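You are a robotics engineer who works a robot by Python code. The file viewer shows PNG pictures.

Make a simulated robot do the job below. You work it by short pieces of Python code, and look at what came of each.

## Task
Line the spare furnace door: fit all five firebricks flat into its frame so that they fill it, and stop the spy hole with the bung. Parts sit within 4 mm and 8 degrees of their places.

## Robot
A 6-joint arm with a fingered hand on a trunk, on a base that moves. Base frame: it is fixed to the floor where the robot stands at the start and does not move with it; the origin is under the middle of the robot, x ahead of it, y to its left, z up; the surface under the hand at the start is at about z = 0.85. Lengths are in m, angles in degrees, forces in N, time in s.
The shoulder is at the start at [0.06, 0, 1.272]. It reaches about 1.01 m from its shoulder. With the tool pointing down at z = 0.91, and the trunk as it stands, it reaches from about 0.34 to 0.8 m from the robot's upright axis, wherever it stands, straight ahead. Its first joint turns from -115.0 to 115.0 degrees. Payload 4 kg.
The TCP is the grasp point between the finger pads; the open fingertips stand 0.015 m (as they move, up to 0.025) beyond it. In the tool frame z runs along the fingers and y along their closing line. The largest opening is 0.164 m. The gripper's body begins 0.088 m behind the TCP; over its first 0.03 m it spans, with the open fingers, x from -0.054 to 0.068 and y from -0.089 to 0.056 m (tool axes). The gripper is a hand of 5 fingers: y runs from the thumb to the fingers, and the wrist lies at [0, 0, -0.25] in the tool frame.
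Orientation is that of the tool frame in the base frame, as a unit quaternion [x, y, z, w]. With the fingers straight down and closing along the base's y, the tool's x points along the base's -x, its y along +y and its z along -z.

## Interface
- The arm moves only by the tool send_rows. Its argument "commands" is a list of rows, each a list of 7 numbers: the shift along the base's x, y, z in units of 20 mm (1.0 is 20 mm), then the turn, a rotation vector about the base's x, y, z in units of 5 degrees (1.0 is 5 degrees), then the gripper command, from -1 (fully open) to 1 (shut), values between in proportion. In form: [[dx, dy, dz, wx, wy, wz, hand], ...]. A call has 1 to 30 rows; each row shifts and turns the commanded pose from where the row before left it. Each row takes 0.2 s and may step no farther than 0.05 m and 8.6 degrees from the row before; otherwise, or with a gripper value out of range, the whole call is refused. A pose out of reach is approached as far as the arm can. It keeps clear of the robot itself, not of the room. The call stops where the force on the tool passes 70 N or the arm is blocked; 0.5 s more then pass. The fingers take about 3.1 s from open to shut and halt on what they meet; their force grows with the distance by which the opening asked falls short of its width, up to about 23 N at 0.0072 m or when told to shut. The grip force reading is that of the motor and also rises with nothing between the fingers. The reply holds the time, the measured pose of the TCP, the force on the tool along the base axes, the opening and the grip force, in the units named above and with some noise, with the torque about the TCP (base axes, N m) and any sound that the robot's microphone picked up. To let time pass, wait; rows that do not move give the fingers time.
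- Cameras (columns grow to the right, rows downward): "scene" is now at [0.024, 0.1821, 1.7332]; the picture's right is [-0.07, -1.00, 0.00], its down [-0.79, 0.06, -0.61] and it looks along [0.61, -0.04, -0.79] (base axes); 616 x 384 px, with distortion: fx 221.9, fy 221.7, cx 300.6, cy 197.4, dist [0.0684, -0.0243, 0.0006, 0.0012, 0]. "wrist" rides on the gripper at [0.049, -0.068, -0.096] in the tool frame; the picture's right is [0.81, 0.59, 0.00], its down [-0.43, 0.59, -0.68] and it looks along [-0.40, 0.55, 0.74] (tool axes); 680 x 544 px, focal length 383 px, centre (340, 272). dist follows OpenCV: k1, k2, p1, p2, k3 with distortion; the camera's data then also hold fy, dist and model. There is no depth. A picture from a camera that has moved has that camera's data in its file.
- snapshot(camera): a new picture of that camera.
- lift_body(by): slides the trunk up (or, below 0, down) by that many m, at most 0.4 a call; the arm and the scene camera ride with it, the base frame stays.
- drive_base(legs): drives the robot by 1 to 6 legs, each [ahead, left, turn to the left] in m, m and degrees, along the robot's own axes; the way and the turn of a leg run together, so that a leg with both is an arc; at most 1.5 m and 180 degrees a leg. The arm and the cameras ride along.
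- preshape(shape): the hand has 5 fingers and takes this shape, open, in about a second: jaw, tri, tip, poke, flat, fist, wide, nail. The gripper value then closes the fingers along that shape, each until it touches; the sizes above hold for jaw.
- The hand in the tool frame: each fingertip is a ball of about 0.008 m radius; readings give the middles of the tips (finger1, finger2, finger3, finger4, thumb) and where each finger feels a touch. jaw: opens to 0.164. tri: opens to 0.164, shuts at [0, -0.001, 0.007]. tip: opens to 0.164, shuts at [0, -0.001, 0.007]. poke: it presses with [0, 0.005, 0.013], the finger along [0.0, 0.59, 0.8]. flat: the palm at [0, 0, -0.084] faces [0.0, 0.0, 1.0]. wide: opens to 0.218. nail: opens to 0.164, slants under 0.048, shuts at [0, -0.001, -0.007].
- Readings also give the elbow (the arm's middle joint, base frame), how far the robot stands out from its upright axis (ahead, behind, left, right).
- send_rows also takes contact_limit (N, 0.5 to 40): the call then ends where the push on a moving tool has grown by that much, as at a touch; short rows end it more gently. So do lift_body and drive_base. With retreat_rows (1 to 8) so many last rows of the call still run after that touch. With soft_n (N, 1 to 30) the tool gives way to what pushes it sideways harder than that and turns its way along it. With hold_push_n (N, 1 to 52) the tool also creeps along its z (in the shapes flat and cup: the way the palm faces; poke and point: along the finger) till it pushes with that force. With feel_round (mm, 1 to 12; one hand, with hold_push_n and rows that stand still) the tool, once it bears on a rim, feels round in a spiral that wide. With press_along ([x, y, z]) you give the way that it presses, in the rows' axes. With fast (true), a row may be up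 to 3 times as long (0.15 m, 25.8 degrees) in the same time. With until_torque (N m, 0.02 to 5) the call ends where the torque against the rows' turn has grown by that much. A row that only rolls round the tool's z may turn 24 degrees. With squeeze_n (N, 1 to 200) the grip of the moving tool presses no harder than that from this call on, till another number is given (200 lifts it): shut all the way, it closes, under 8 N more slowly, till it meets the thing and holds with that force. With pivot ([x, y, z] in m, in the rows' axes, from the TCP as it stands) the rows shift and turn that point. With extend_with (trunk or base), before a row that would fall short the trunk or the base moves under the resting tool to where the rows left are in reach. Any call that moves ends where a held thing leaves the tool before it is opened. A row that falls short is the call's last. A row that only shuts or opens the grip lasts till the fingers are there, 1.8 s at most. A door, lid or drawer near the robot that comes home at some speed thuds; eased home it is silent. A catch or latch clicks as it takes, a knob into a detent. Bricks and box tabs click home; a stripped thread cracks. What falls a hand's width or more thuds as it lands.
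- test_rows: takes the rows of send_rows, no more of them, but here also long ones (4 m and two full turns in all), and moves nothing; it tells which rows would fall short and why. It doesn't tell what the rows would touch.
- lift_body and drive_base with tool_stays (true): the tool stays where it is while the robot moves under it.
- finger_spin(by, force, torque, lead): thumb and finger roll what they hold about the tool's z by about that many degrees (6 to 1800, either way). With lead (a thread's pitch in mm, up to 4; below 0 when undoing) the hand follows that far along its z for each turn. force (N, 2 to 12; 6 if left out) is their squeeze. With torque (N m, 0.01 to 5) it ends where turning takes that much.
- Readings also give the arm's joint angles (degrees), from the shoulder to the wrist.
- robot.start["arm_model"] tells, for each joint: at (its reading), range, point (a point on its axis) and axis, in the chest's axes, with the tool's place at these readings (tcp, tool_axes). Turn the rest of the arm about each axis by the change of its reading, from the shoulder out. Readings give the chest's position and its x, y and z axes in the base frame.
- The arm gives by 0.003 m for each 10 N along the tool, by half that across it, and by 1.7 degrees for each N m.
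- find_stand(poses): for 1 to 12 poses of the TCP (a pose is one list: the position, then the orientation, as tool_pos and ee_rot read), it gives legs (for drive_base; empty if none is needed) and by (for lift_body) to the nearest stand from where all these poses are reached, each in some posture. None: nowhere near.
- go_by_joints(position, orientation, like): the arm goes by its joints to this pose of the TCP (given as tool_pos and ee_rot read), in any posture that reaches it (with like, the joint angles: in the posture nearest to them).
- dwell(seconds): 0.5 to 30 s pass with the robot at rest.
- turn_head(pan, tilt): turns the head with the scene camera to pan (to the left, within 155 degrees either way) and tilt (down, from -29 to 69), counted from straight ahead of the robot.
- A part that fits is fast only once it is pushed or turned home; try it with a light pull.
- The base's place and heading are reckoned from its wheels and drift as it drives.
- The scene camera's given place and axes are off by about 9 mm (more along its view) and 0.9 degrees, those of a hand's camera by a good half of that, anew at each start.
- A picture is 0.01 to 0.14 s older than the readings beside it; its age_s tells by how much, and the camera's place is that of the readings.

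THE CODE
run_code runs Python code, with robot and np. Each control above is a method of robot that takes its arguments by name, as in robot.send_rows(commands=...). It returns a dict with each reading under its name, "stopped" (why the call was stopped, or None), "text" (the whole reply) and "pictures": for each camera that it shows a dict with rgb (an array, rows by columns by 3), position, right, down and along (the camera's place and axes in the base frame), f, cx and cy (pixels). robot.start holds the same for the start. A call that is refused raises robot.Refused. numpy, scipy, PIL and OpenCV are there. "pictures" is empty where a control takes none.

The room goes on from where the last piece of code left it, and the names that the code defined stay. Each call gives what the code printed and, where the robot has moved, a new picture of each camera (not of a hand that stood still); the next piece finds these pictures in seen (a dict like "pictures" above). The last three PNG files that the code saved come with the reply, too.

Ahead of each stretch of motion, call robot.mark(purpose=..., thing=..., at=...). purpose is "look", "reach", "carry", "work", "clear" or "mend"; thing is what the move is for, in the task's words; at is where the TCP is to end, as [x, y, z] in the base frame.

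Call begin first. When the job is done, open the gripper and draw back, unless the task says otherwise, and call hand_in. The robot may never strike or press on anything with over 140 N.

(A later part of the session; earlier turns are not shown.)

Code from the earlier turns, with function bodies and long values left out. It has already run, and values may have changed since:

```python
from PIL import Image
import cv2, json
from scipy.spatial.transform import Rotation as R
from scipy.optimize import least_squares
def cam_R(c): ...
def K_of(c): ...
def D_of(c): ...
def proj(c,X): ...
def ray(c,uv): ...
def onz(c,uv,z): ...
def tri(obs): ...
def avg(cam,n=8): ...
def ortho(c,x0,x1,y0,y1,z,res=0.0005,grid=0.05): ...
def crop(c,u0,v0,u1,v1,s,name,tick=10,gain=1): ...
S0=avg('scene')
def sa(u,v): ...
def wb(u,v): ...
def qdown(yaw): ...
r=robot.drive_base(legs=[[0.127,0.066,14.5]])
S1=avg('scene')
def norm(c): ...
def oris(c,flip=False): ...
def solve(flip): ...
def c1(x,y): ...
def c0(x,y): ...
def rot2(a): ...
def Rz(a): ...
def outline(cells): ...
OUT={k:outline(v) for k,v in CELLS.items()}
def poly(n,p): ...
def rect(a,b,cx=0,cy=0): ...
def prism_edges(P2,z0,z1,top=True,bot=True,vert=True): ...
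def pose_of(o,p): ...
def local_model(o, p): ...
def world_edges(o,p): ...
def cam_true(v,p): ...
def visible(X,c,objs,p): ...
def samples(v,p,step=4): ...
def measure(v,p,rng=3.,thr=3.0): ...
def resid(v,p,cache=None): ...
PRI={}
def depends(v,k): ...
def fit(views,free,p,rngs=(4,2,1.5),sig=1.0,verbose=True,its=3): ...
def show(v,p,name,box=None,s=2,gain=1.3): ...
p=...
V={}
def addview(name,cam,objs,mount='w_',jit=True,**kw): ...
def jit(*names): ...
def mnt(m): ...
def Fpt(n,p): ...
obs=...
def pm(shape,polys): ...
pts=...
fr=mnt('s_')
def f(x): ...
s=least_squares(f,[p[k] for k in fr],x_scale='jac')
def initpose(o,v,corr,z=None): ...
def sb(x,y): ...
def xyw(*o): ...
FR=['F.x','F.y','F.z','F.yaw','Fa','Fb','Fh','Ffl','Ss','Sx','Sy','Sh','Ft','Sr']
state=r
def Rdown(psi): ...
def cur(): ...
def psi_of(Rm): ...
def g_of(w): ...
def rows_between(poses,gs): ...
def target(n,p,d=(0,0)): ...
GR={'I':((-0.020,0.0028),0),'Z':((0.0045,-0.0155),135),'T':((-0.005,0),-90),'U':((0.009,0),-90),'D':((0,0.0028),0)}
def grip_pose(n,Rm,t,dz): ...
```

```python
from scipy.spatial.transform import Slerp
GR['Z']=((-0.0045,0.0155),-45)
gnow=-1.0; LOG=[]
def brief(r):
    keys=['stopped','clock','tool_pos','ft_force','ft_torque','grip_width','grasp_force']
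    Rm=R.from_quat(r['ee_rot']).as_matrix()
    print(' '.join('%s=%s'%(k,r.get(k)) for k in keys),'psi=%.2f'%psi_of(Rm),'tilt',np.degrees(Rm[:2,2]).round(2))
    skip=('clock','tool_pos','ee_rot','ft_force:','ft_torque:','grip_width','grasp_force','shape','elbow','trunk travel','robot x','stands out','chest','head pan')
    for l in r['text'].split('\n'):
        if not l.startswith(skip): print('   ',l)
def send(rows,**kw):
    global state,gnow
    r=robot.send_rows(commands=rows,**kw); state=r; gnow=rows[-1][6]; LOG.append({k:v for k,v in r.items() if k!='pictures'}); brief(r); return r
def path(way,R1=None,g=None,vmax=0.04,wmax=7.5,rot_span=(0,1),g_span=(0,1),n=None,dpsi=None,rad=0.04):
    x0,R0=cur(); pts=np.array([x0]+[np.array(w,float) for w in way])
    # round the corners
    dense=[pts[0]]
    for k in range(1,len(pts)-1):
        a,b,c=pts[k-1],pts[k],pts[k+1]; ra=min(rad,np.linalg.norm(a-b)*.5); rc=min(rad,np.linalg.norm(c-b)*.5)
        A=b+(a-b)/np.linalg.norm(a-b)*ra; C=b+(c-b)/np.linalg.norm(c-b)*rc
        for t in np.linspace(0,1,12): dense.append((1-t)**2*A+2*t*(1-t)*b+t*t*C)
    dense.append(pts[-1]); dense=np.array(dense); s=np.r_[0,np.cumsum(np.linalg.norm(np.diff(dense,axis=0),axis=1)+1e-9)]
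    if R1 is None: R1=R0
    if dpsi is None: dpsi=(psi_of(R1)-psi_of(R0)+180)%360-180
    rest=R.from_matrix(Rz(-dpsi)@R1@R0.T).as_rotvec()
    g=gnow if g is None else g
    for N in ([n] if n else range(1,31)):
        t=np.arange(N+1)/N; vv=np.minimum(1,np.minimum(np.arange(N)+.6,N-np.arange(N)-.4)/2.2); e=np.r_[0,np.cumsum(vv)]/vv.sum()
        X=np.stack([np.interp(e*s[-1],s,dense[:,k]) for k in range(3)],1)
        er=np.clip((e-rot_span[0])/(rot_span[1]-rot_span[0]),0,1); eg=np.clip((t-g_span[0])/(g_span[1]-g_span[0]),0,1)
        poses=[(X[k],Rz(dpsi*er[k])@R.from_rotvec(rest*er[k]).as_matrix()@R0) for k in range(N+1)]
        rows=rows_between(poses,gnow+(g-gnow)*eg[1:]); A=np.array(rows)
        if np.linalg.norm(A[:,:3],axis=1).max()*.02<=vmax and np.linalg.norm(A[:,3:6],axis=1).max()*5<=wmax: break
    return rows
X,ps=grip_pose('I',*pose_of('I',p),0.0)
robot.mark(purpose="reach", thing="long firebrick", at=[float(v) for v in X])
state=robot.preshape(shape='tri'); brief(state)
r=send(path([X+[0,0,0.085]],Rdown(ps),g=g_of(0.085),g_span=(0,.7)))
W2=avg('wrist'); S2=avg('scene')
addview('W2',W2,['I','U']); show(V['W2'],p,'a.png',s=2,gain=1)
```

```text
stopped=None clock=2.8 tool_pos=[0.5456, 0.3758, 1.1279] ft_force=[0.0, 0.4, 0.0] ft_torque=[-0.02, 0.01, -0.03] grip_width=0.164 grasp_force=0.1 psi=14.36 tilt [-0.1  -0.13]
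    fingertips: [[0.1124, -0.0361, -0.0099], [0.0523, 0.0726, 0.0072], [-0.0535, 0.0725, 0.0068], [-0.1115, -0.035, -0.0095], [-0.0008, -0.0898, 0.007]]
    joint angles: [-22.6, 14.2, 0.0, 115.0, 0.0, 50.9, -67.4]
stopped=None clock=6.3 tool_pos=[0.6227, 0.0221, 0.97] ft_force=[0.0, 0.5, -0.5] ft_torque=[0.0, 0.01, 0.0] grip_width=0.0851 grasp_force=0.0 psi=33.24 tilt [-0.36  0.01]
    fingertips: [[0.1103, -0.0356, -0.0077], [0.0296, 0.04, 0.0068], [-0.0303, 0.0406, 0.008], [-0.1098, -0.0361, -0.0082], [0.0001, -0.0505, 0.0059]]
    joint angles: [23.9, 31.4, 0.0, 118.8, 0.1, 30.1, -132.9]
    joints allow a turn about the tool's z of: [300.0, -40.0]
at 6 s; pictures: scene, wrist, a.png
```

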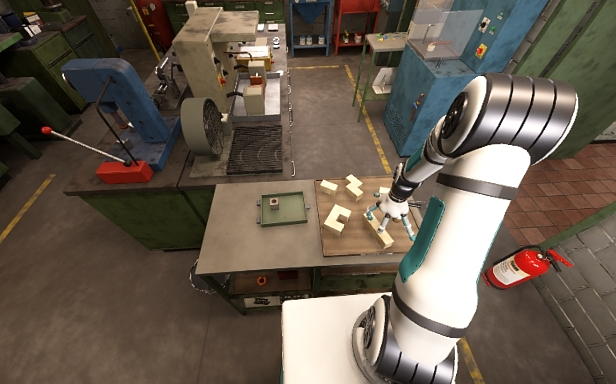

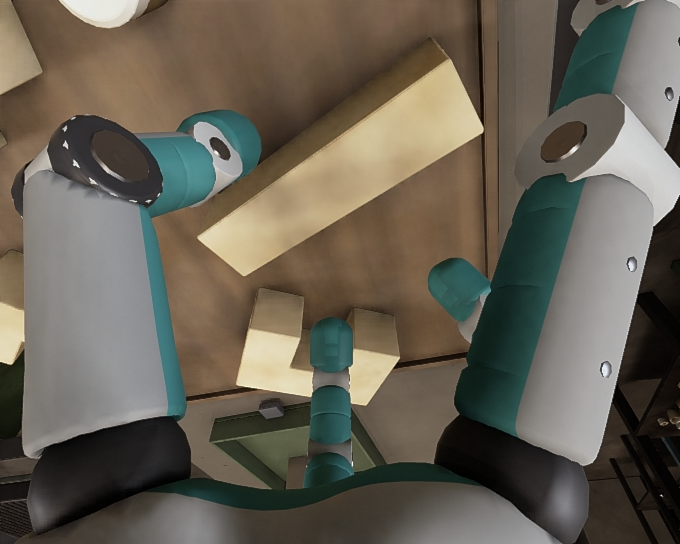

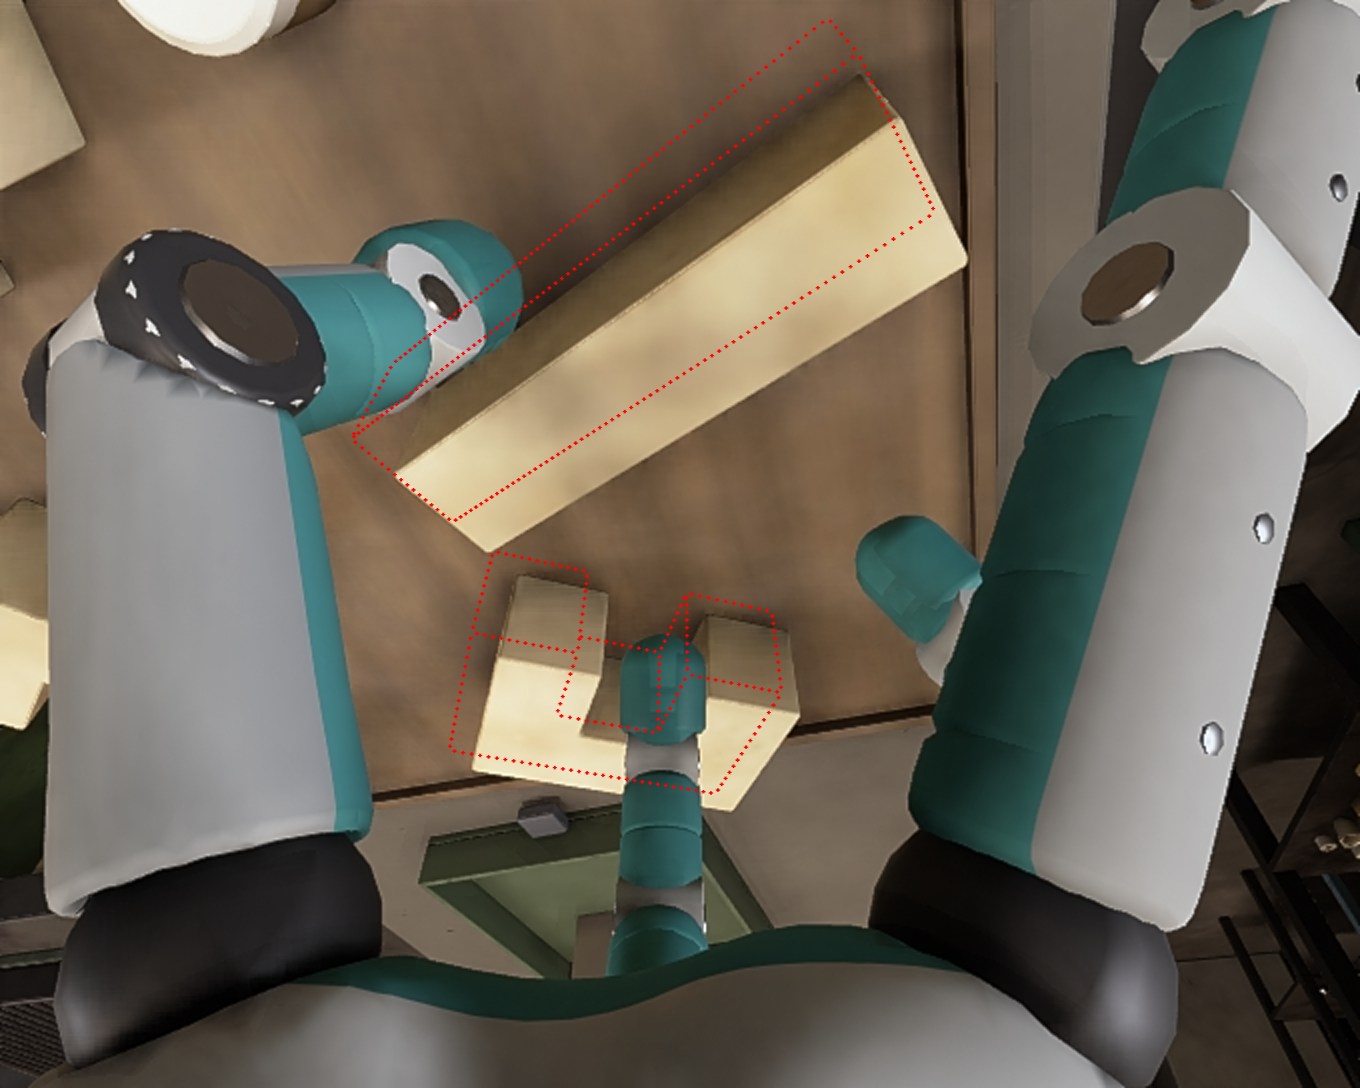

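```python
print(W2['position'],state['tool_pos'],state['robot x, y, heading'],state['chest position'])
x0,R0=cur(); print((W2['position']-x0)@R0, cam_R(W2)@R0)
def Bpt(o,k,top,p):
    Rm,t=pose_of(o,p); return Rm@[*poly(o[0],p)[k],p['H']*top]+t
def anypt(n,q): return Bpt(*n,q) if n[0][0] in 'UITZD' else Fpt(n,q)
def ptfit(obs,fr,sig=.5):
    def f(x):
        q={**p,**dict(zip(fr,x))}; cs={v:cam_true(V[v],q) for v in set(o[0] for o in obs)}
        return np.r_[np.concatenate([proj(cs[v],anypt(n,q))[0]-uv for v,n,uv in obs])/sig,[(q[k]-PRI[k][0])/PRI[k][1] for k in fr if k in PRI]]
    s=least_squares(f,[p[k] for k in fr],x_scale='jac'); p.update(zip(fr,s.x)); print({k:round(float(p[k]),4) for k in fr}, np.abs(s.fun).max().round(1))
def cu(x,y): return np.array([130+x/6-.5,110+y/6-.5])
obs2=obs+[('W0',('U',7,1),cu(948,625)),('W0',('U',0,1),cu(343,775)),('W0',('U',6,1),cu(765,208)),('W0',('U',5,1),cu(538,270)),('W0',('U',2,1),cu(298,342)),('W0',('U',4,1),cu(648,490)),('W0',('U',6,0),cu(805,98)),('W0',('U',2,0),cu(368,226)),
('W2',('U',0,1),wb(472,769)),('W2',('U',7,1),wb(733,811)),('W2',('U',6,1),wb(799,714)),('W2',('U',1,1),wb(497,656)),('W2',('U',2,1),wb(600,675)),('W2',('U',1,0),wb(519,575)),('W2',('U',2,0),wb(608,593)),('W2',('U',6,0),wb(789,632)),('W2',('U',5,0),wb(709,615)),
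('W2',('I',0,1),wb(901,117)),('W2',('I',1,1),wb(394,474)),('W2',('I',2,1),wb(489,553)),('W2',('I',3,1),wb(969,261)),('W2',('I',0,0),wb(864,74)),
('W2',('top',1,-1),wb(418,883)),('W2',('bot',1,-1),wb(428,839))]
ptfit(obs2,['F.x','F.y','F.z','F.yaw','Fa','Fb','Fh','Ffl','Ss','Sx','Sy','Sh','o.x','o.y','o.yaw','pitch','gap','H','ztray']+xyw('U','I')+mnt('w_'))
show(V['W2'],p,'a.png',s=2,gain=1)
```

```text
[ 0.6196 -0.0612  1.0676] [0.6227, 0.0221, 0.97] [0.1189, 0.0819, 14.5] [0.1199, 0.0822, 1.2714]
[ 0.0488 -0.0676 -0.0976] [[ 0.8091  0.5877  0.001 ]
 [-0.4316  0.5954 -0.6776]
 [-0.3988  0.5478  0.7354]]
{'F.x': 0.9251, 'F.y': 0.4526, 'F.z': 0.9699, 'F.yaw': 11.4841, 'Fa': 0.1525, 'Fb': 0.1687, 'Fh': 0.0026, 'Ffl': 0.0197, 'Ss': 0.0325, 'Sx': 0.0028, 'Sy': 0.026, 'Sh': 0.0324, 'o.x': 0.0007, 'o.y': 0.0207, 'o.yaw': 3.7579, 'pitch': 0.028, 'gap': 0.0093, 'H': 0.0529, 'ztray': 0.9195, 'U.x': 0.8682, 'U.y': 0.2062, 'U.yaw': -289.0912, 'I.x': 0.8437, 'I.y': 0.082, 'I.yaw': 29.31, 'w_tx': -0.1967, 'w_ty': 0.0538, 'w_tz': 0.0538, 'w_rx': 9.9178, 'w_ry': 7.1412, 'w_rz': -1.6303} 128.9
at 6 s; pictures: a.png
```

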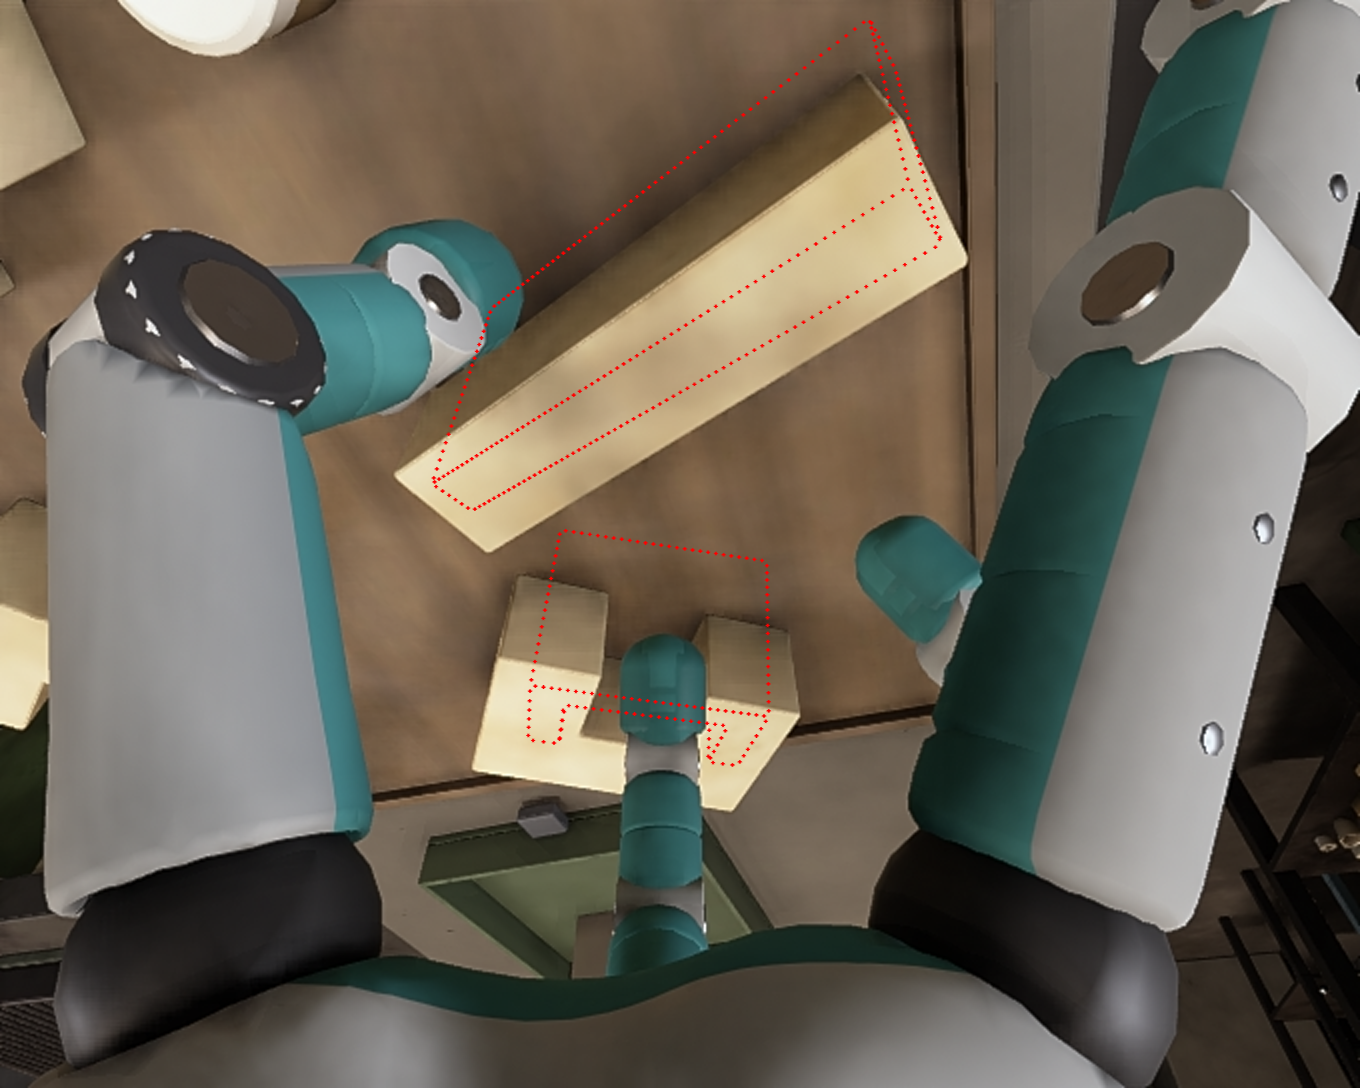

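```python
p.update({'F.x':.6945,'F.y':.4636,'F.z':.8357,'F.yaw':16.4,'Fa':.1663,'Fb':.2065,'Fh':.0238,'Ffl':.0057,'Ss':.0397,'Sx':.0205,'Sy':.0411,'Sh':.0458,'o.x':0,'o.y':0,'o.yaw':0,'pitch':.041,'gap':.001,'H':.0435,'ztray':.84,'U.x':.6627,'U.y':.2074,'U.yaw':-109.8,'I.x':.6417,'I.y':.04,'I.yaw':33.3})
for k in mnt('w_'): p[k]=0.
obs3=[(v,(('U',7-n[1],n[2]) if (n[0]=='U' and v=='W0') else n),uv) for v,n,uv in obs2]
# in W2 the left leg is the far one (local +y)
obs3=[(v,(('U',7-n[1],n[2]) if (n[0]=='U' and v=='W2') else n),uv) for v,n,uv in obs3]
for v,n,uv in obs3[len(obs):]: print(v,n,(proj(cam_true(V[v],p),anypt(n,p))[0]-uv).round(0),end='; ')
print()
ptfit(obs3,['F.x','F.y','F.z','F.yaw','Fa','Fb','Fh','Ffl','Ss','Sx','Sy','Sh','o.x','o.y','o.yaw','pitch','gap','H','ztray']+xyw('U','I')+mnt('w_'))
show(V['W2'],p,'a.png',s=2,gain=1)
```

```text
W0 ('U', 0, 1) [-0. -3.]; W0 ('U', 7, 1) [-1. -3.]; W0 ('U', 1, 1) [-2. -5.]; W0 ('U', 2, 1) [-2. -4.]; W0 ('U', 5, 1) [-2. -4.]; W0 ('U', 3, 1) [-1. -3.]; W0 ('U', 1, 0) [-1. -5.]; W0 ('U', 5, 0) [-1. -4.]; W2 ('U', 7, 1) [-11. -11.]; W2 ('U', 0, 1) [ -9. -11.]; W2 ('U', 1, 1) [ -9. -14.]; W2 ('U', 6, 1) [-13. -14.]; W2 ('U', 5, 1) [-11. -13.]; W2 ('U', 6, 0) [-13. -14.]; W2 ('U', 5, 0) [-11. -13.]; W2 ('U', 1, 0) [ -9. -13.]; W2 ('U', 2, 0) [-12. -14.]; W2 ('I', 0, 1) [-25. -14.]; W2 ('I', 1, 1) [-18.  -8.]; W2 ('I', 2, 1) [-16.  -8.]; W2 ('I', 3, 1) [-21. -11.]; W2 ('I', 0, 0) [-21. -13.]; W2 ('top', 1, -1) [-8. -7.]; W2 ('bot', 1, -1) [-7. -9.]; 
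{'F.x': 0.6889, 'F.y': 0.4559, 'F.z': 0.8457, 'F.yaw': 15.63, 'Fa': 0.1623, 'Fb': 0.2009, 'Fh': 0.0209, 'Ffl': 0.0065, 'Ss': 0.0382, 'Sx': 0.0191, 'Sy': 0.0396, 'Sh': 0.0441, 'o.x': -0.0003, 'o.y': 0.0022, 'o.yaw': 0.1116, 'pitch': 0.0399, 'gap': 0.0013, 'H': 0.0419, 'ztray': 0.8498, 'U.x': 0.6545, 'U.y': 0.2058, 'U.yaw': -110.6718, 'I.x': 0.6303, 'I.y': 0.0369, 'I.yaw': 32.5057, 'w_tx': 0.0019, 'w_ty': -0.0024, 'w_tz': -0.0023, 'w_rx': -0.378, 'w_ry': 0.4415, 'w_rz': -0.2937} 2.2
at 6 s; pictures: a.png
```

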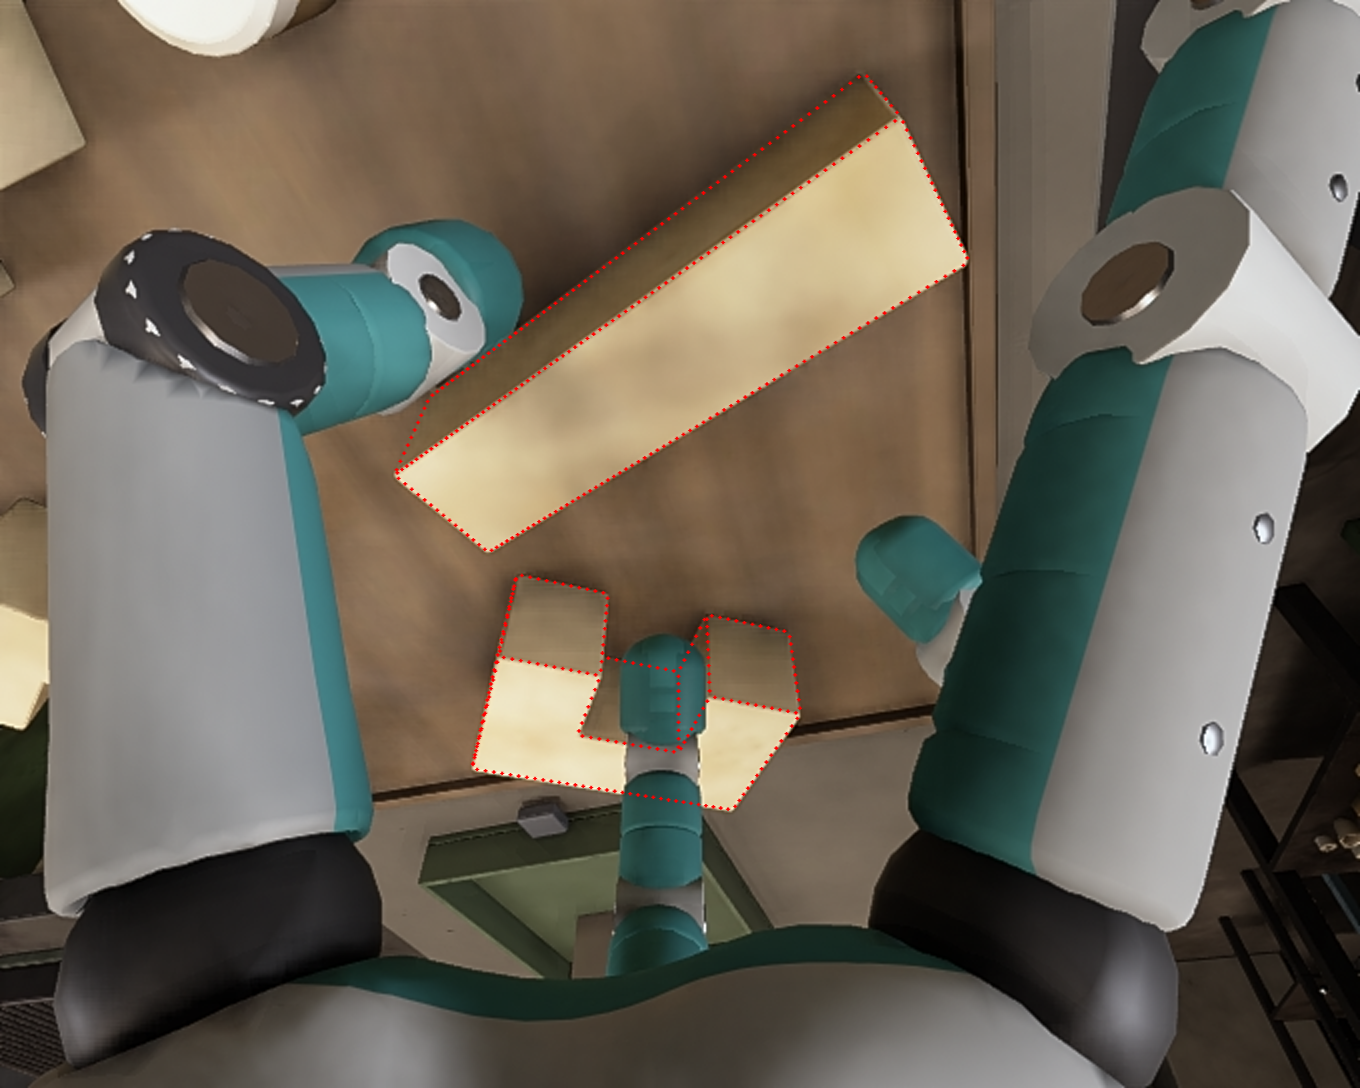

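```python
V['W2']['objs']=['I','U','F']
V['W2']['mask']=pm((544,680),[[(0,150),(60,110),(200,105),(250,115),(263,150),(240,180),(200,207),(152,220),(190,415),(190,478),(300,487),(308,400),(307,320),(355,315),(356,465),(435,462),(455,410),(465,340),(425,280),(440,255),(490,280),(520,140),(570,0),(680,0),(680,544),(0,544)]])
addview('S2',S2,['F','U','Z','D'],mount='s_',step=2,w=.3)
GEO=['pitch','gap','H','ztray']
for n in 'TZD':
    c=np.array([.024,.182]); xy=np.array([p[n+'.x'],p[n+'.y']]); p[n+'.x'],p[n+'.y']=xy+[-.008,0]
fit([V[n] for n in ('W0','W1','W2')],FR+['o.x','o.y','o.yaw']+GEO+xyw(*'UI')+mnt('w_')+jit('W0','W1','W2'),p,rngs=(1.5,1.2,1))
for n in('S0','S1','S2'): V[n]['keep']=V[n]['objs']; V[n]['objs']=[o for o in V[n]['objs'] if o in 'FUI']
fit([V[n] for n in ('S0','S1','S2')],mnt('s_')+jit('S0','S1','S2'),p,rngs=(3,2,1.2,1))
for n in('S0','S1','S2'): V[n]['objs']=V[n]['keep']
fit([V[n] for n in ('S0','S1','S2')],xyw(*'TZD'),p,rngs=(2.5,1.5,1))
x0,R0=cur(); c=cam_true(V['W2'],p); im=cv2.resize(W2['rgb'],None,fx=2,fy=2,interpolation=cv2.INTER_CUBIC)
for t in state['fingertips']:
    Xw=x0+R0@t; u=proj(c,Xw)[0]; d=(Xw-c['position'])@c['along']; cv2.circle(im,(int(u[0]*2+.5),int(u[1]*2+.5)),int(2*383*.008/d),(255,0,0),1)
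Image.fromarray(im).save('a.png'); show(V['S2'],p,'b.png',(250,165,420,260),8,1)
```

```text
F.x=0.6864(0.0028)  F.y=0.4567(0.0030)  F.z=0.8443(0.0040)  F.yaw=15.8511(0.2196)  Fa=0.1617(0.0006)  Fb=0.2015(0.0007)  Fh=0.0233(0.0002)  Ffl=0.0057(0.0003)  Ss=0.0386(0.0004)  Sx=0.0200(0.0004)  Sy=0.0400(0.0003)  Sh=0.0448(0.0005)  Ft=0.0034(0.0001)  Sr=0.0114(0.0003)  o.x=-0.0009(0.0015)  o.y=0.0023(0.0017)  o.yaw=0.0539(0.1113)  pitch=0.0399(0.0002)  gap=0.0009(0.0001)  H=0.0425(0.0003)  ztray=0.8493(0.0040)  U.x=0.6528(0.0028)  U.y=0.2068(0.0030)  U.yaw=-110.3116(0.2327)  I.x=0.6293(0.0030)  I.y=0.0369(0.0031)  I.yaw=32.7752(0.2097)  w_tx=0.0029(0.0031)  w_ty=-0.0026(0.0035)  w_tz=-0.0025(0.0036)  w_rx=-0.3692(0.0941)  w_ry=0.2713(0.1751)  w_rz=-0.1455(0.1604)
W0 n=631 med=0.07; W1 n=662 med=0.07; W2 n=514 med=0.10
s_tx=-0.0028(0.0066)  s_ty=-0.0010(0.0062)  s_tz=0.0140(0.0034)  s_rx=-0.1244(0.3510)  s_ry=0.0230(0.3567)  s_rz=-1.1951(0.1947)
S0 n=281 med=0.23; S1 n=240 med=0.18; S2 n=280 med=0.23
T.x=0.8248(0.0031)  T.y=-0.0403(0.0026)  T.yaw=-5.9651(4.0906)  Z.x=0.8521(0.0022)  Z.y=0.1362(0.0021)  Z.yaw=46.6063(2.7187)  D.x=0.8319(0.0022)  D.y=0.2573(0.0027)  D.yaw=-108.5688(6.7878)
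S0 n=333 med=0.21; S1 n=310 med=0.17; S2 n=350 med=0.20
at 6 s; pictures: a.png, b.png
```

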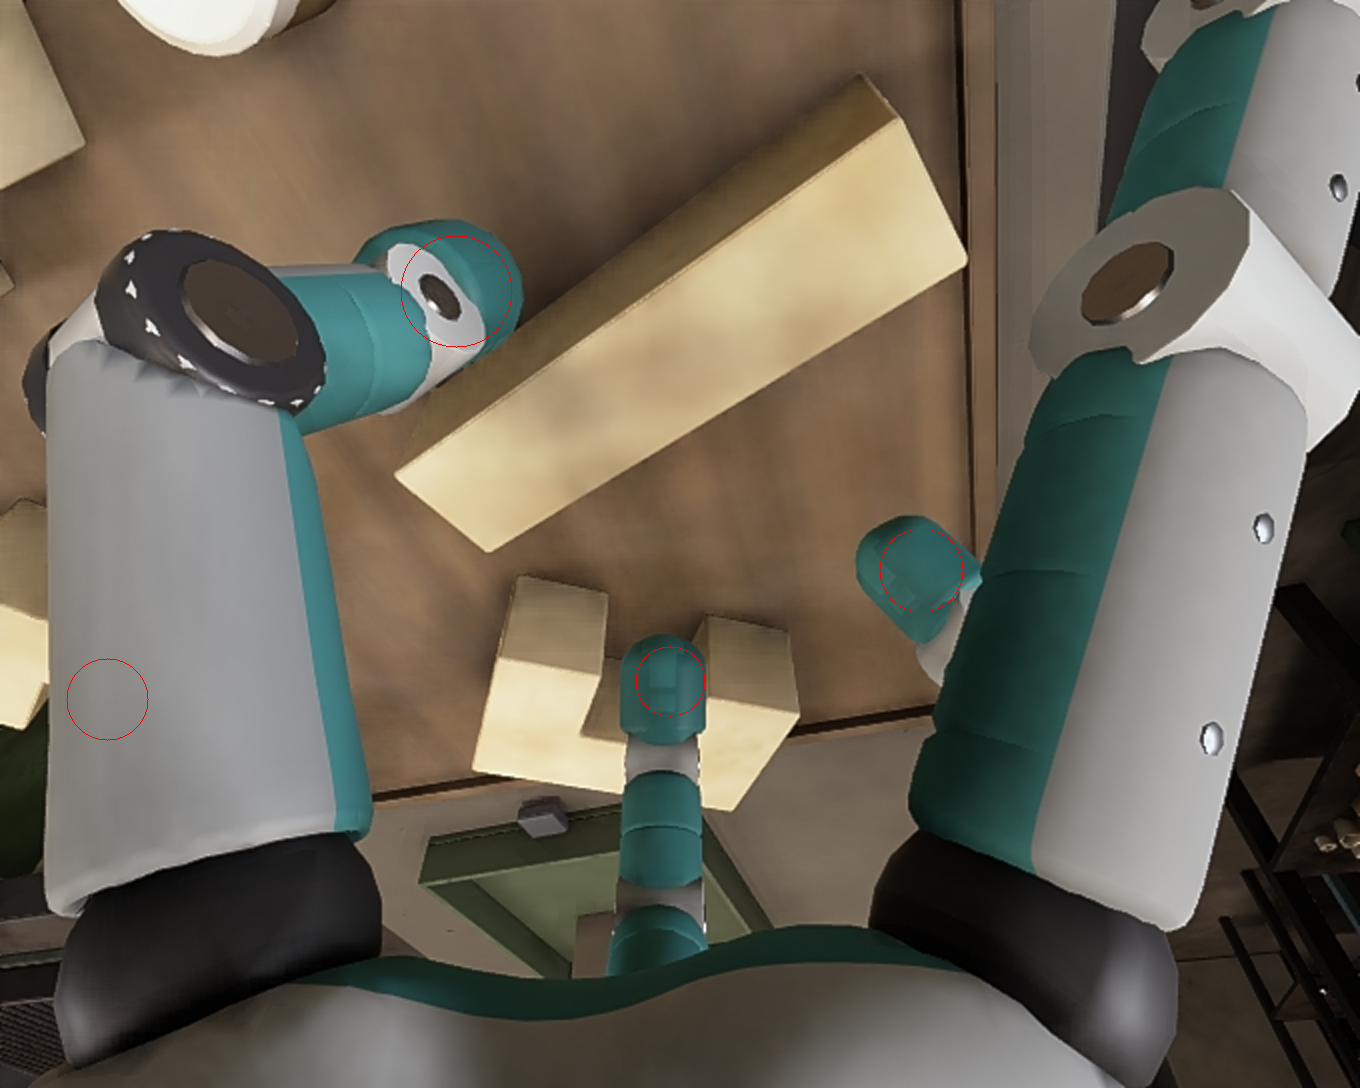

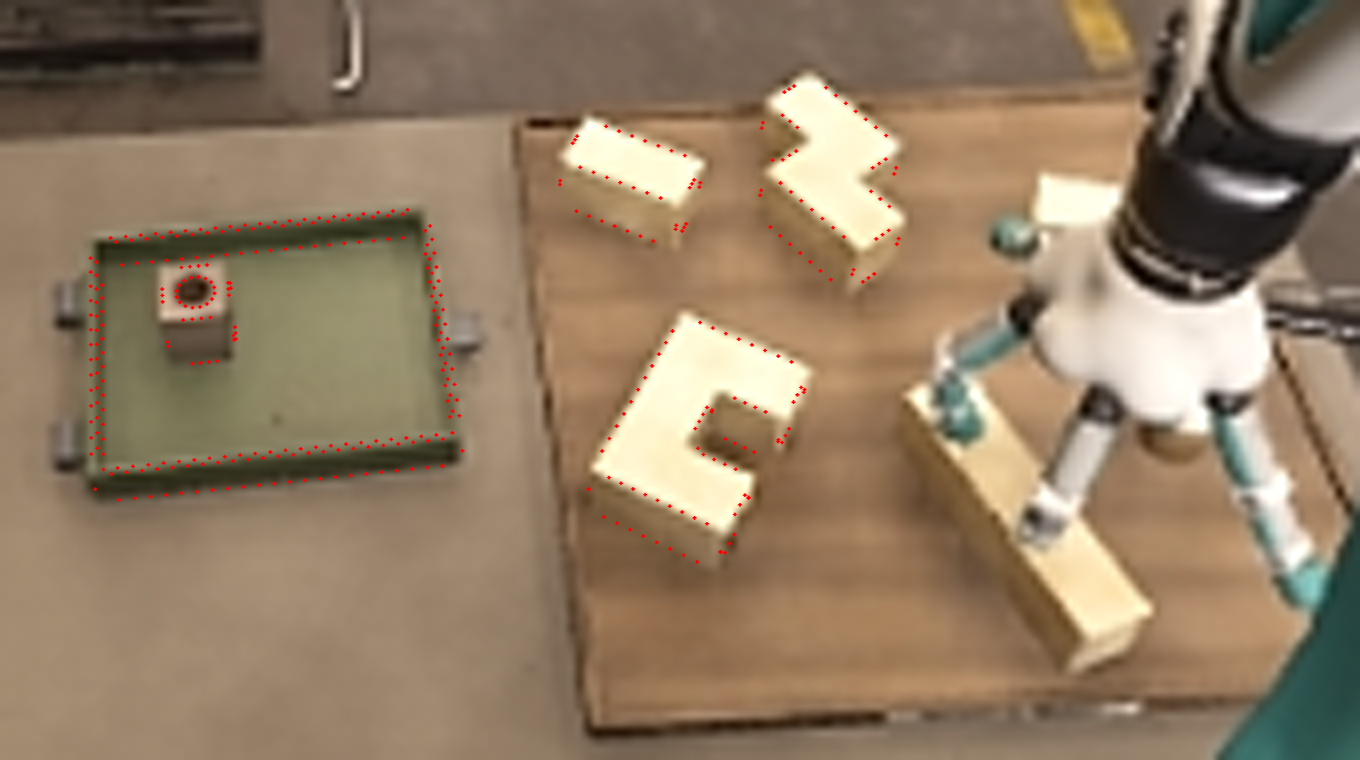

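```python
PRI['w_tx']=(0.004,0.0015)
fit([V[n] for n in ('W0','W1','W2')],FR+['o.x','o.y','o.yaw']+GEO+xyw(*'UI')+mnt('w_')+jit('W0','W1','W2'),p,rngs=(1,))
X,ps=grip_pose('I',*pose_of('I',p),-0.001); print(X,ps)
robot.mark(purpose="reach", thing="long firebrick", at=[float(v) for v in X])
r=send(path([X+[0,0,0.035],X],Rdown(ps),g=g_of(0.068),vmax=0.02,rot_span=(0,.6)))
W3=avg('wrist'); addview('W3',W3,['I','U']); show(V['W3'],p,'a.png',s=2,gain=1)
x0,R0=cur(); print((W3['position']-x0)@R0)
```

```text
F.x=0.6853(0.0020)  F.y=0.4572(0.0028)  F.z=0.8441(0.0040)  F.yaw=15.8183(0.2080)  Fa=0.1619(0.0005)  Fb=0.2016(0.0006)  Fh=0.0233(0.0002)  Ffl=0.0057(0.0003)  Ss=0.0387(0.0003)  Sx=0.0200(0.0004)  Sy=0.0401(0.0003)  Sh=0.0448(0.0005)  Ft=0.0034(0.0001)  Sr=0.0114(0.0003)  o.x=-0.0012(0.0014)  o.y=0.0020(0.0016)  o.yaw=0.0493(0.1108)  pitch=0.0400(0.0001)  gap=0.0009(0.0001)  H=0.0426(0.0003)  ztray=0.8491(0.0039)  U.x=0.6516(0.0016)  U.y=0.2072(0.0029)  U.yaw=-110.3456(0.2213)  I.x=0.6279(0.0015)  I.y=0.0371(0.0031)  I.yaw=32.7420(0.1974)  w_tx=0.0043(0.0014)  w_ty=-0.0026(0.0035)  w_tz=-0.0024(0.0036)  w_rx=-0.3700(0.0939)  w_ry=0.2987(0.1650)  w_rz=-0.1663(0.1543)
W0 n=632 med=0.07; W1 n=662 med=0.07; W2 n=515 med=0.10
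[0.6096 0.0286 0.8906] 32.742023330129065
stopped=None clock=8.2 tool_pos=[0.6099, 0.0279, 0.8911] ft_force=[0.3, -0.4, -0.5] ft_torque=[0.01, 0.0, 0.01] grip_width=0.0664 grasp_force=0.0 psi=32.74 tilt [-0.06  0.22]
    fingertips: [[0.1091, -0.0348, -0.0075], [0.0249, 0.0337, 0.0076], [-0.0245, 0.0344, 0.0071], [-0.1111, -0.0362, -0.0096], [0.0001, -0.0417, 0.0064]]
    joint angles: [23.5, 41.8, 0.0, 118.5, 0.5, 19.6, -132.3]
    joints allow a turn about the tool's z of: [300.0, -40.0]
[ 0.0466 -0.0684 -0.0952]
at 8 s; pictures: scene, wrist, a.png
```

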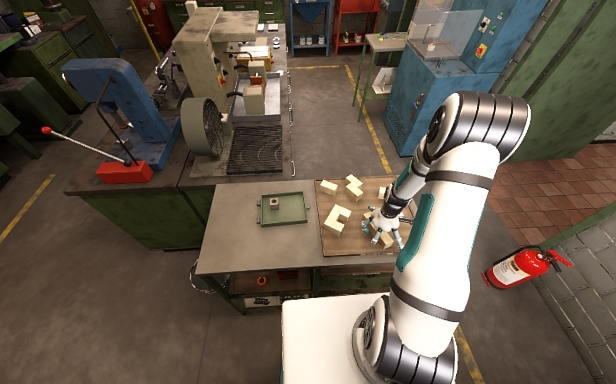

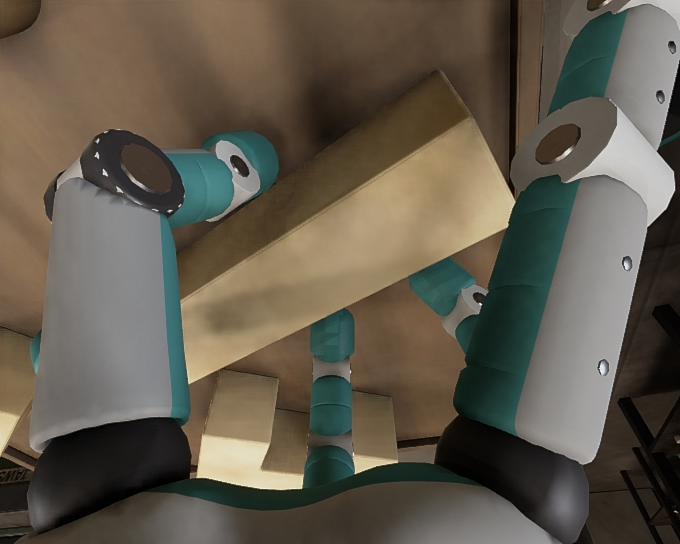

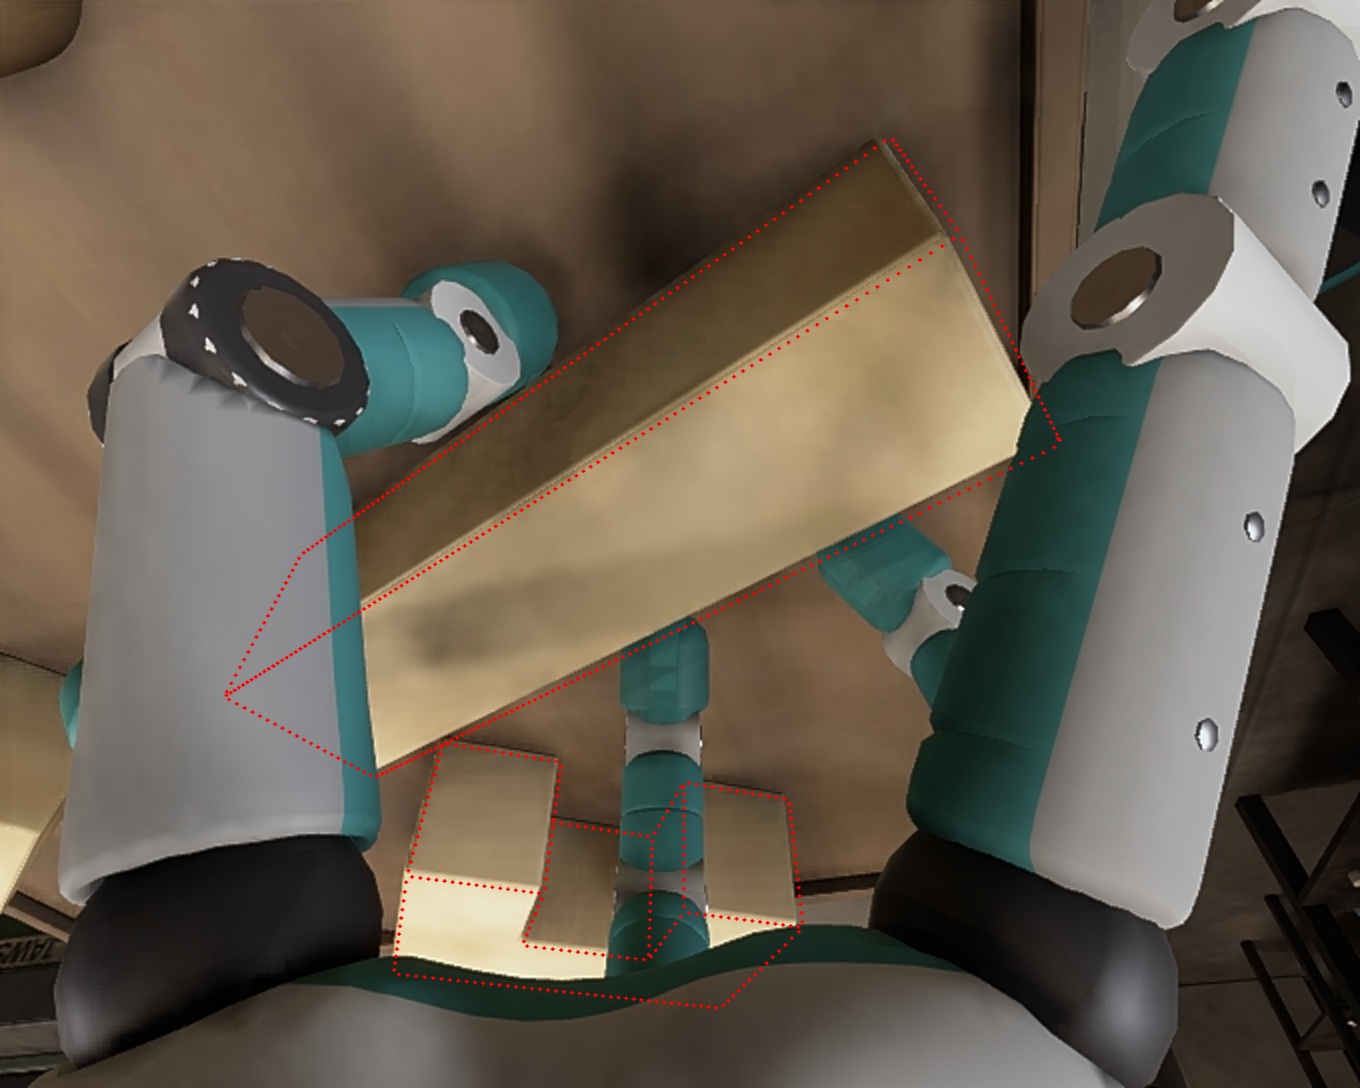

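```python
for k in list(PRI):
    if k[0] in 'WS' and '.t' in k: PRI[k]=(0,.0007)
def handmask(rgb,extra=()):
    f=cv2.GaussianBlur(rgb,(0,0),1.0).astype(float); r_,g_,b_=f[...,0],f[...,1],f[...,2]; s=f.sum(2)+1
    teal=(g_>r_*1.25+4)&(b_>r_*1.2+4)
    grey=((r_-b_)/s<0.012)&((g_-b_)/s<0.015)
    m=(teal|grey).astype(np.uint8); m=cv2.morphologyEx(m,cv2.MORPH_OPEN,np.ones((3,3),np.uint8)); m=cv2.morphologyEx(m,cv2.MORPH_CLOSE,np.ones((13,13),np.uint8))
    m=m|pm((544,680),[[(0,470),(190,420),(192,476),(330,488),(435,462),(455,410),(495,230),(512,170),(545,105),(565,0),(680,0),(680,544),(0,544)]]+list(extra)).astype(np.uint8)
    return cv2.dilate(m,np.ones((9,9),np.uint8))>0
V['W3']['mask']=handmask(W3['rgb'])
fit([V['W3']],jit('W3'),p,rngs=(6,4,2),verbose=2)
fit([V[n] for n in ('W0','W1','W2','W3')],FR+['o.x','o.y','o.yaw']+GEO+xyw(*'UI')+mnt('w_')+jit('W0','W1','W2','W3'),p,rngs=(1.5,1.2),verbose=2)
CT=np.array([0.049,-0.068,-0.096]); RCT=np.array([[0.8090,0.5878,0],[-0.4320,0.5946,-0.6780],[-0.3985,0.5485,0.7350]]); U_,_,V_=np.linalg.svd(RCT); RCT=U_@V_
def tool_of(v,p):
    q={**p,**{k:0. for k in mnt('w_')}}; c=cam_true(v,q); Rt=cam_R(c).T@RCT; return c['position']-Rt@CT,Rt
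def rel(o,v,p):
    xt,Rt=tool_of(v,p); Rm,t=pose_of(o,p); return Rt.T@Rm,Rt.T@(t-xt)
Rr,tr=rel('I',V['W3'],p); print('brick top centre in tool',tr+Rr@[0,0,p['H']],R.from_matrix(Rr@Rdown(0).T).as_rotvec(degrees=True))
show(V['W3'],p,'a.png',s=2,gain=1); crop(W3,400,55,530,245,6,'b.png',gain=1.4);
```

```text
W3.tx=-0.0016(0.0002)  W3.ty=0.0001(0.0001)  W3.tz=0.0013(0.0002)  W3.rx=0.0854(0.0448)  W3.ry=0.0050(0.0585)  W3.rz=-0.0667(0.0329)
W3 n=334 med=0.17
F.x=0.6853(0.0021)  F.y=0.4580(0.0028)  F.z=0.8436(0.0040)  F.yaw=15.9024(0.2203)  Fa=0.1623(0.0005)  Fb=0.2021(0.0006)  Fh=0.0233(0.0002)  Ffl=0.0057(0.0003)  Ss=0.0387(0.0003)  Sx=0.0201(0.0004)  Sy=0.0401(0.0003)  Sh=0.0449(0.0005)  Ft=0.0034(0.0001)  Sr=0.0115(0.0003)  o.x=-0.0012(0.0015)  o.y=0.0020(0.0016)  o.yaw=0.0356(0.1079)  pitch=0.0400(0.0001)  gap=0.0009(0.0001)  H=0.0426(0.0002)  ztray=0.8483(0.0039)  U.x=0.6520(0.0016)  U.y=0.2076(0.0029)  U.yaw=-110.2975(0.2275)  I.x=0.6286(0.0015)  I.y=0.0370(0.0031)  I.yaw=32.8823(0.2088)  w_tx=0.0045(0.0014)  w_ty=-0.0027(0.0035)  w_tz=-0.0028(0.0036)  w_rx=-0.3209(0.0785)  w_ry=0.2518(0.1636)  w_rz=-0.0887(0.1586)  W0.tx=-0.0001(0.0007)  W0.ty=0.0001(0.0007)  W0.tz=-0.0002(0.0006)  W0.rx=-0.0206(0.0639)  W0.ry=0.0013(0.0657)  W0.rz=-0.0099(0.0768)  W1.tx=-0.0001(0.0007)  W1.ty=0.0002(0.0007)  W1.tz=-0.0003(0.0006)  W1.rx=-0.0037(0.0709)  W1.ry=0.0460(0.0694)  W1.rz=0.0057(0.0701)  W2.tx=0.0009(0.0005)  W2.ty=-0.0003(0.0005)  W2.tz=-0.0002(0.0005)  W2.rx=-0.0192(0.0586)  W2.ry=-0.0462(0.0666)  W2.rz=0.0207(0.0564)  W3.tx=-0.0007(0.0005)  W3.ty=-0.0001(0.0005)  W3.tz=0.0007(0.0005)  W3.rx=0.0473(0.0642)  W3.ry=0.0109(0.0681)  W3.rz=-0.0226(0.0604)
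W0 n=630 med=0.08; W1 n=663 med=0.07; W2 n=513 med=0.11; W3 n=332 med=0.12
brick top centre in tool [-0.0188 -0.0021 -0.0002] [ 0.0052  0.0864 -0.1045]
at 8 s; pictures: a.png, b.png
```

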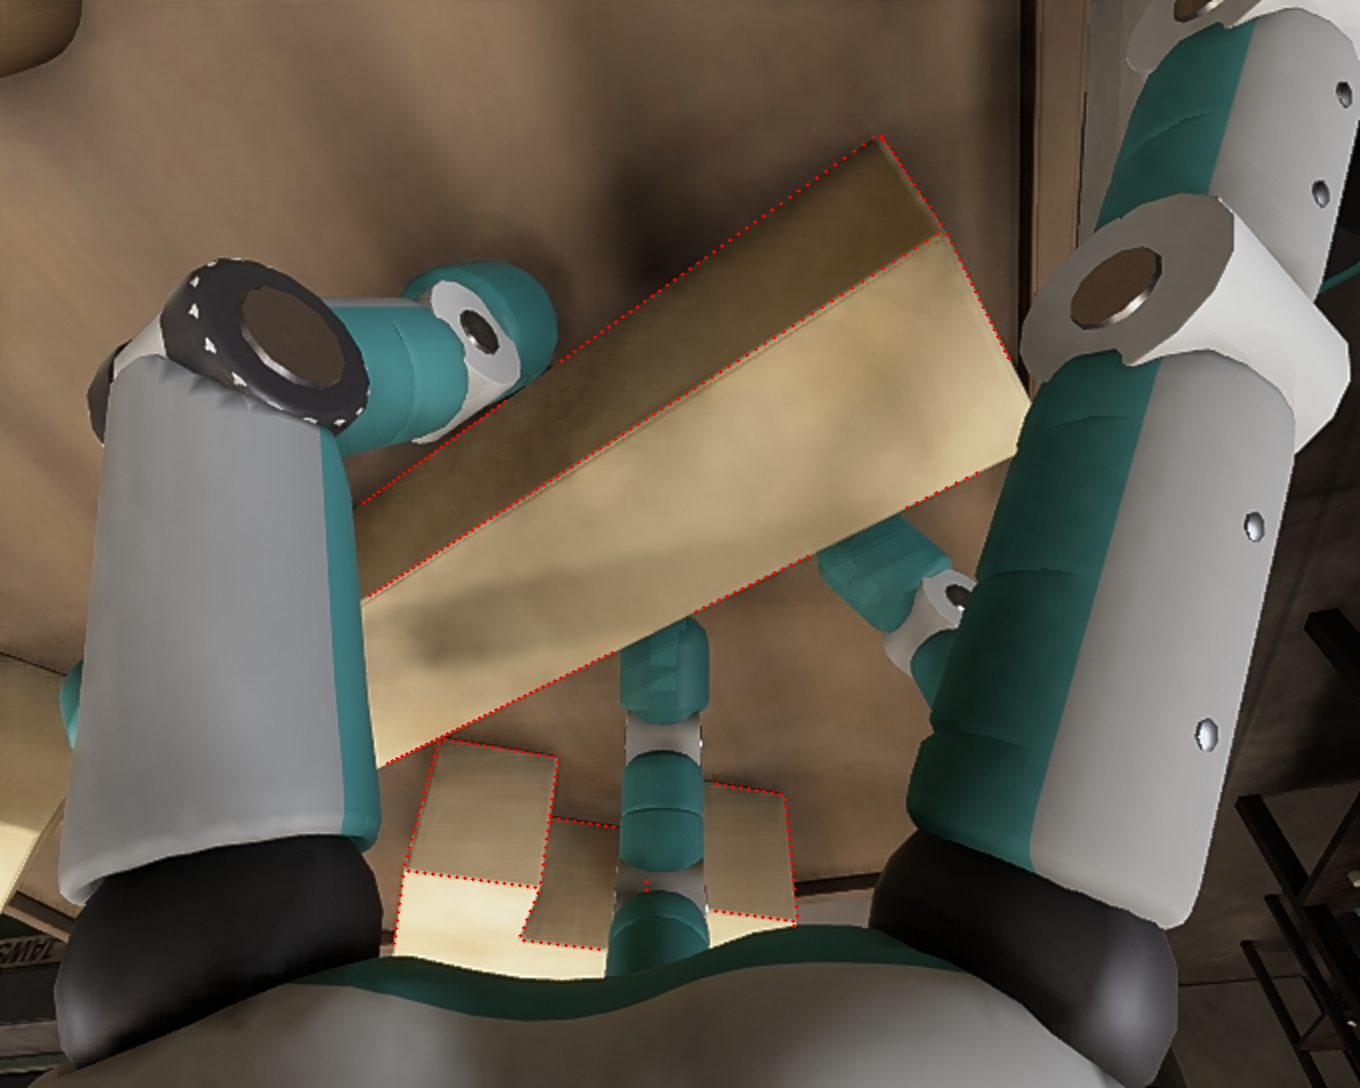

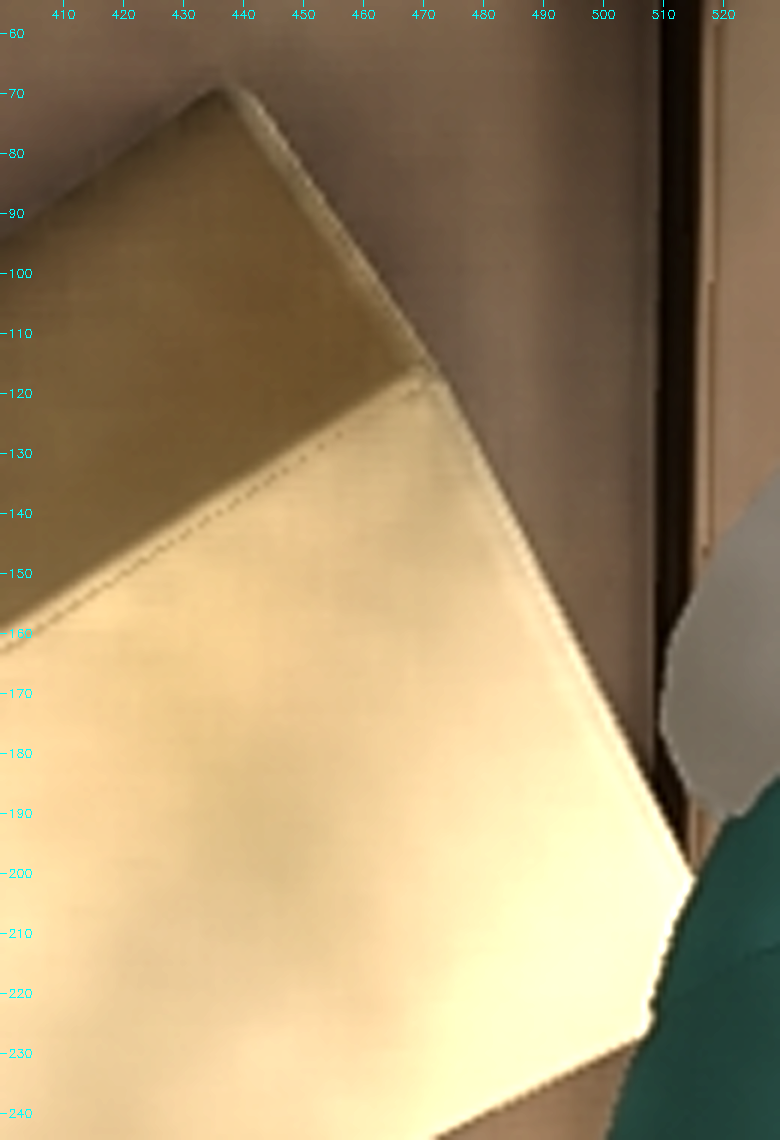

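```python
robot.mark(purpose="reach", thing="long firebrick", at=[float(v) for v in cur()[0]])
r=send([[0,0,0,0,0,0,1.0],[0,0,0,0,0,0,1.0]])
W4=avg('wrist'); addview('W4',W4,['I']); V['W4']['mask']=handmask(W4['rgb']); show(V['W4'],p,'a.png',s=2,gain=1)
x0,R0=cur(); print((W4['position']-x0)@R0)
```

```text
stopped=None clock=10.2 tool_pos=[0.6111, 0.0275, 0.8894] ft_force=[0.6, 0.2, 1.1] ft_torque=[0.0, -0.03, 0.0] grip_width=0.0405 grasp_force=22.4 psi=32.74 tilt [-0.06  0.22]
    mean force: [0.08, -0.05, 0.13]
    fingertips: [[0.0991, -0.0322, -0.0002], [0.0128, 0.018, 0.0051], [-0.0123, 0.0195, 0.006], [-0.1017, -0.0341, -0.0024], [-0.0006, -0.0298, 0.0058]]
    touch: [-, [0.012, 0.0132, 0.0048], [-0.0123, 0.0126, 0.0064], [-0.093, -0.0243, -0.0117], [0.0005, -0.0248, 0.0055]]
    joint angles: [23.5, 41.9, 0.0, 118.5, 0.5, 19.5, -132.3]
    joints allow a turn about the tool's z of: [300.0, -40.0]
[ 0.048  -0.0674 -0.0975]
at 10 s; pictures: scene, wrist, a.png
```

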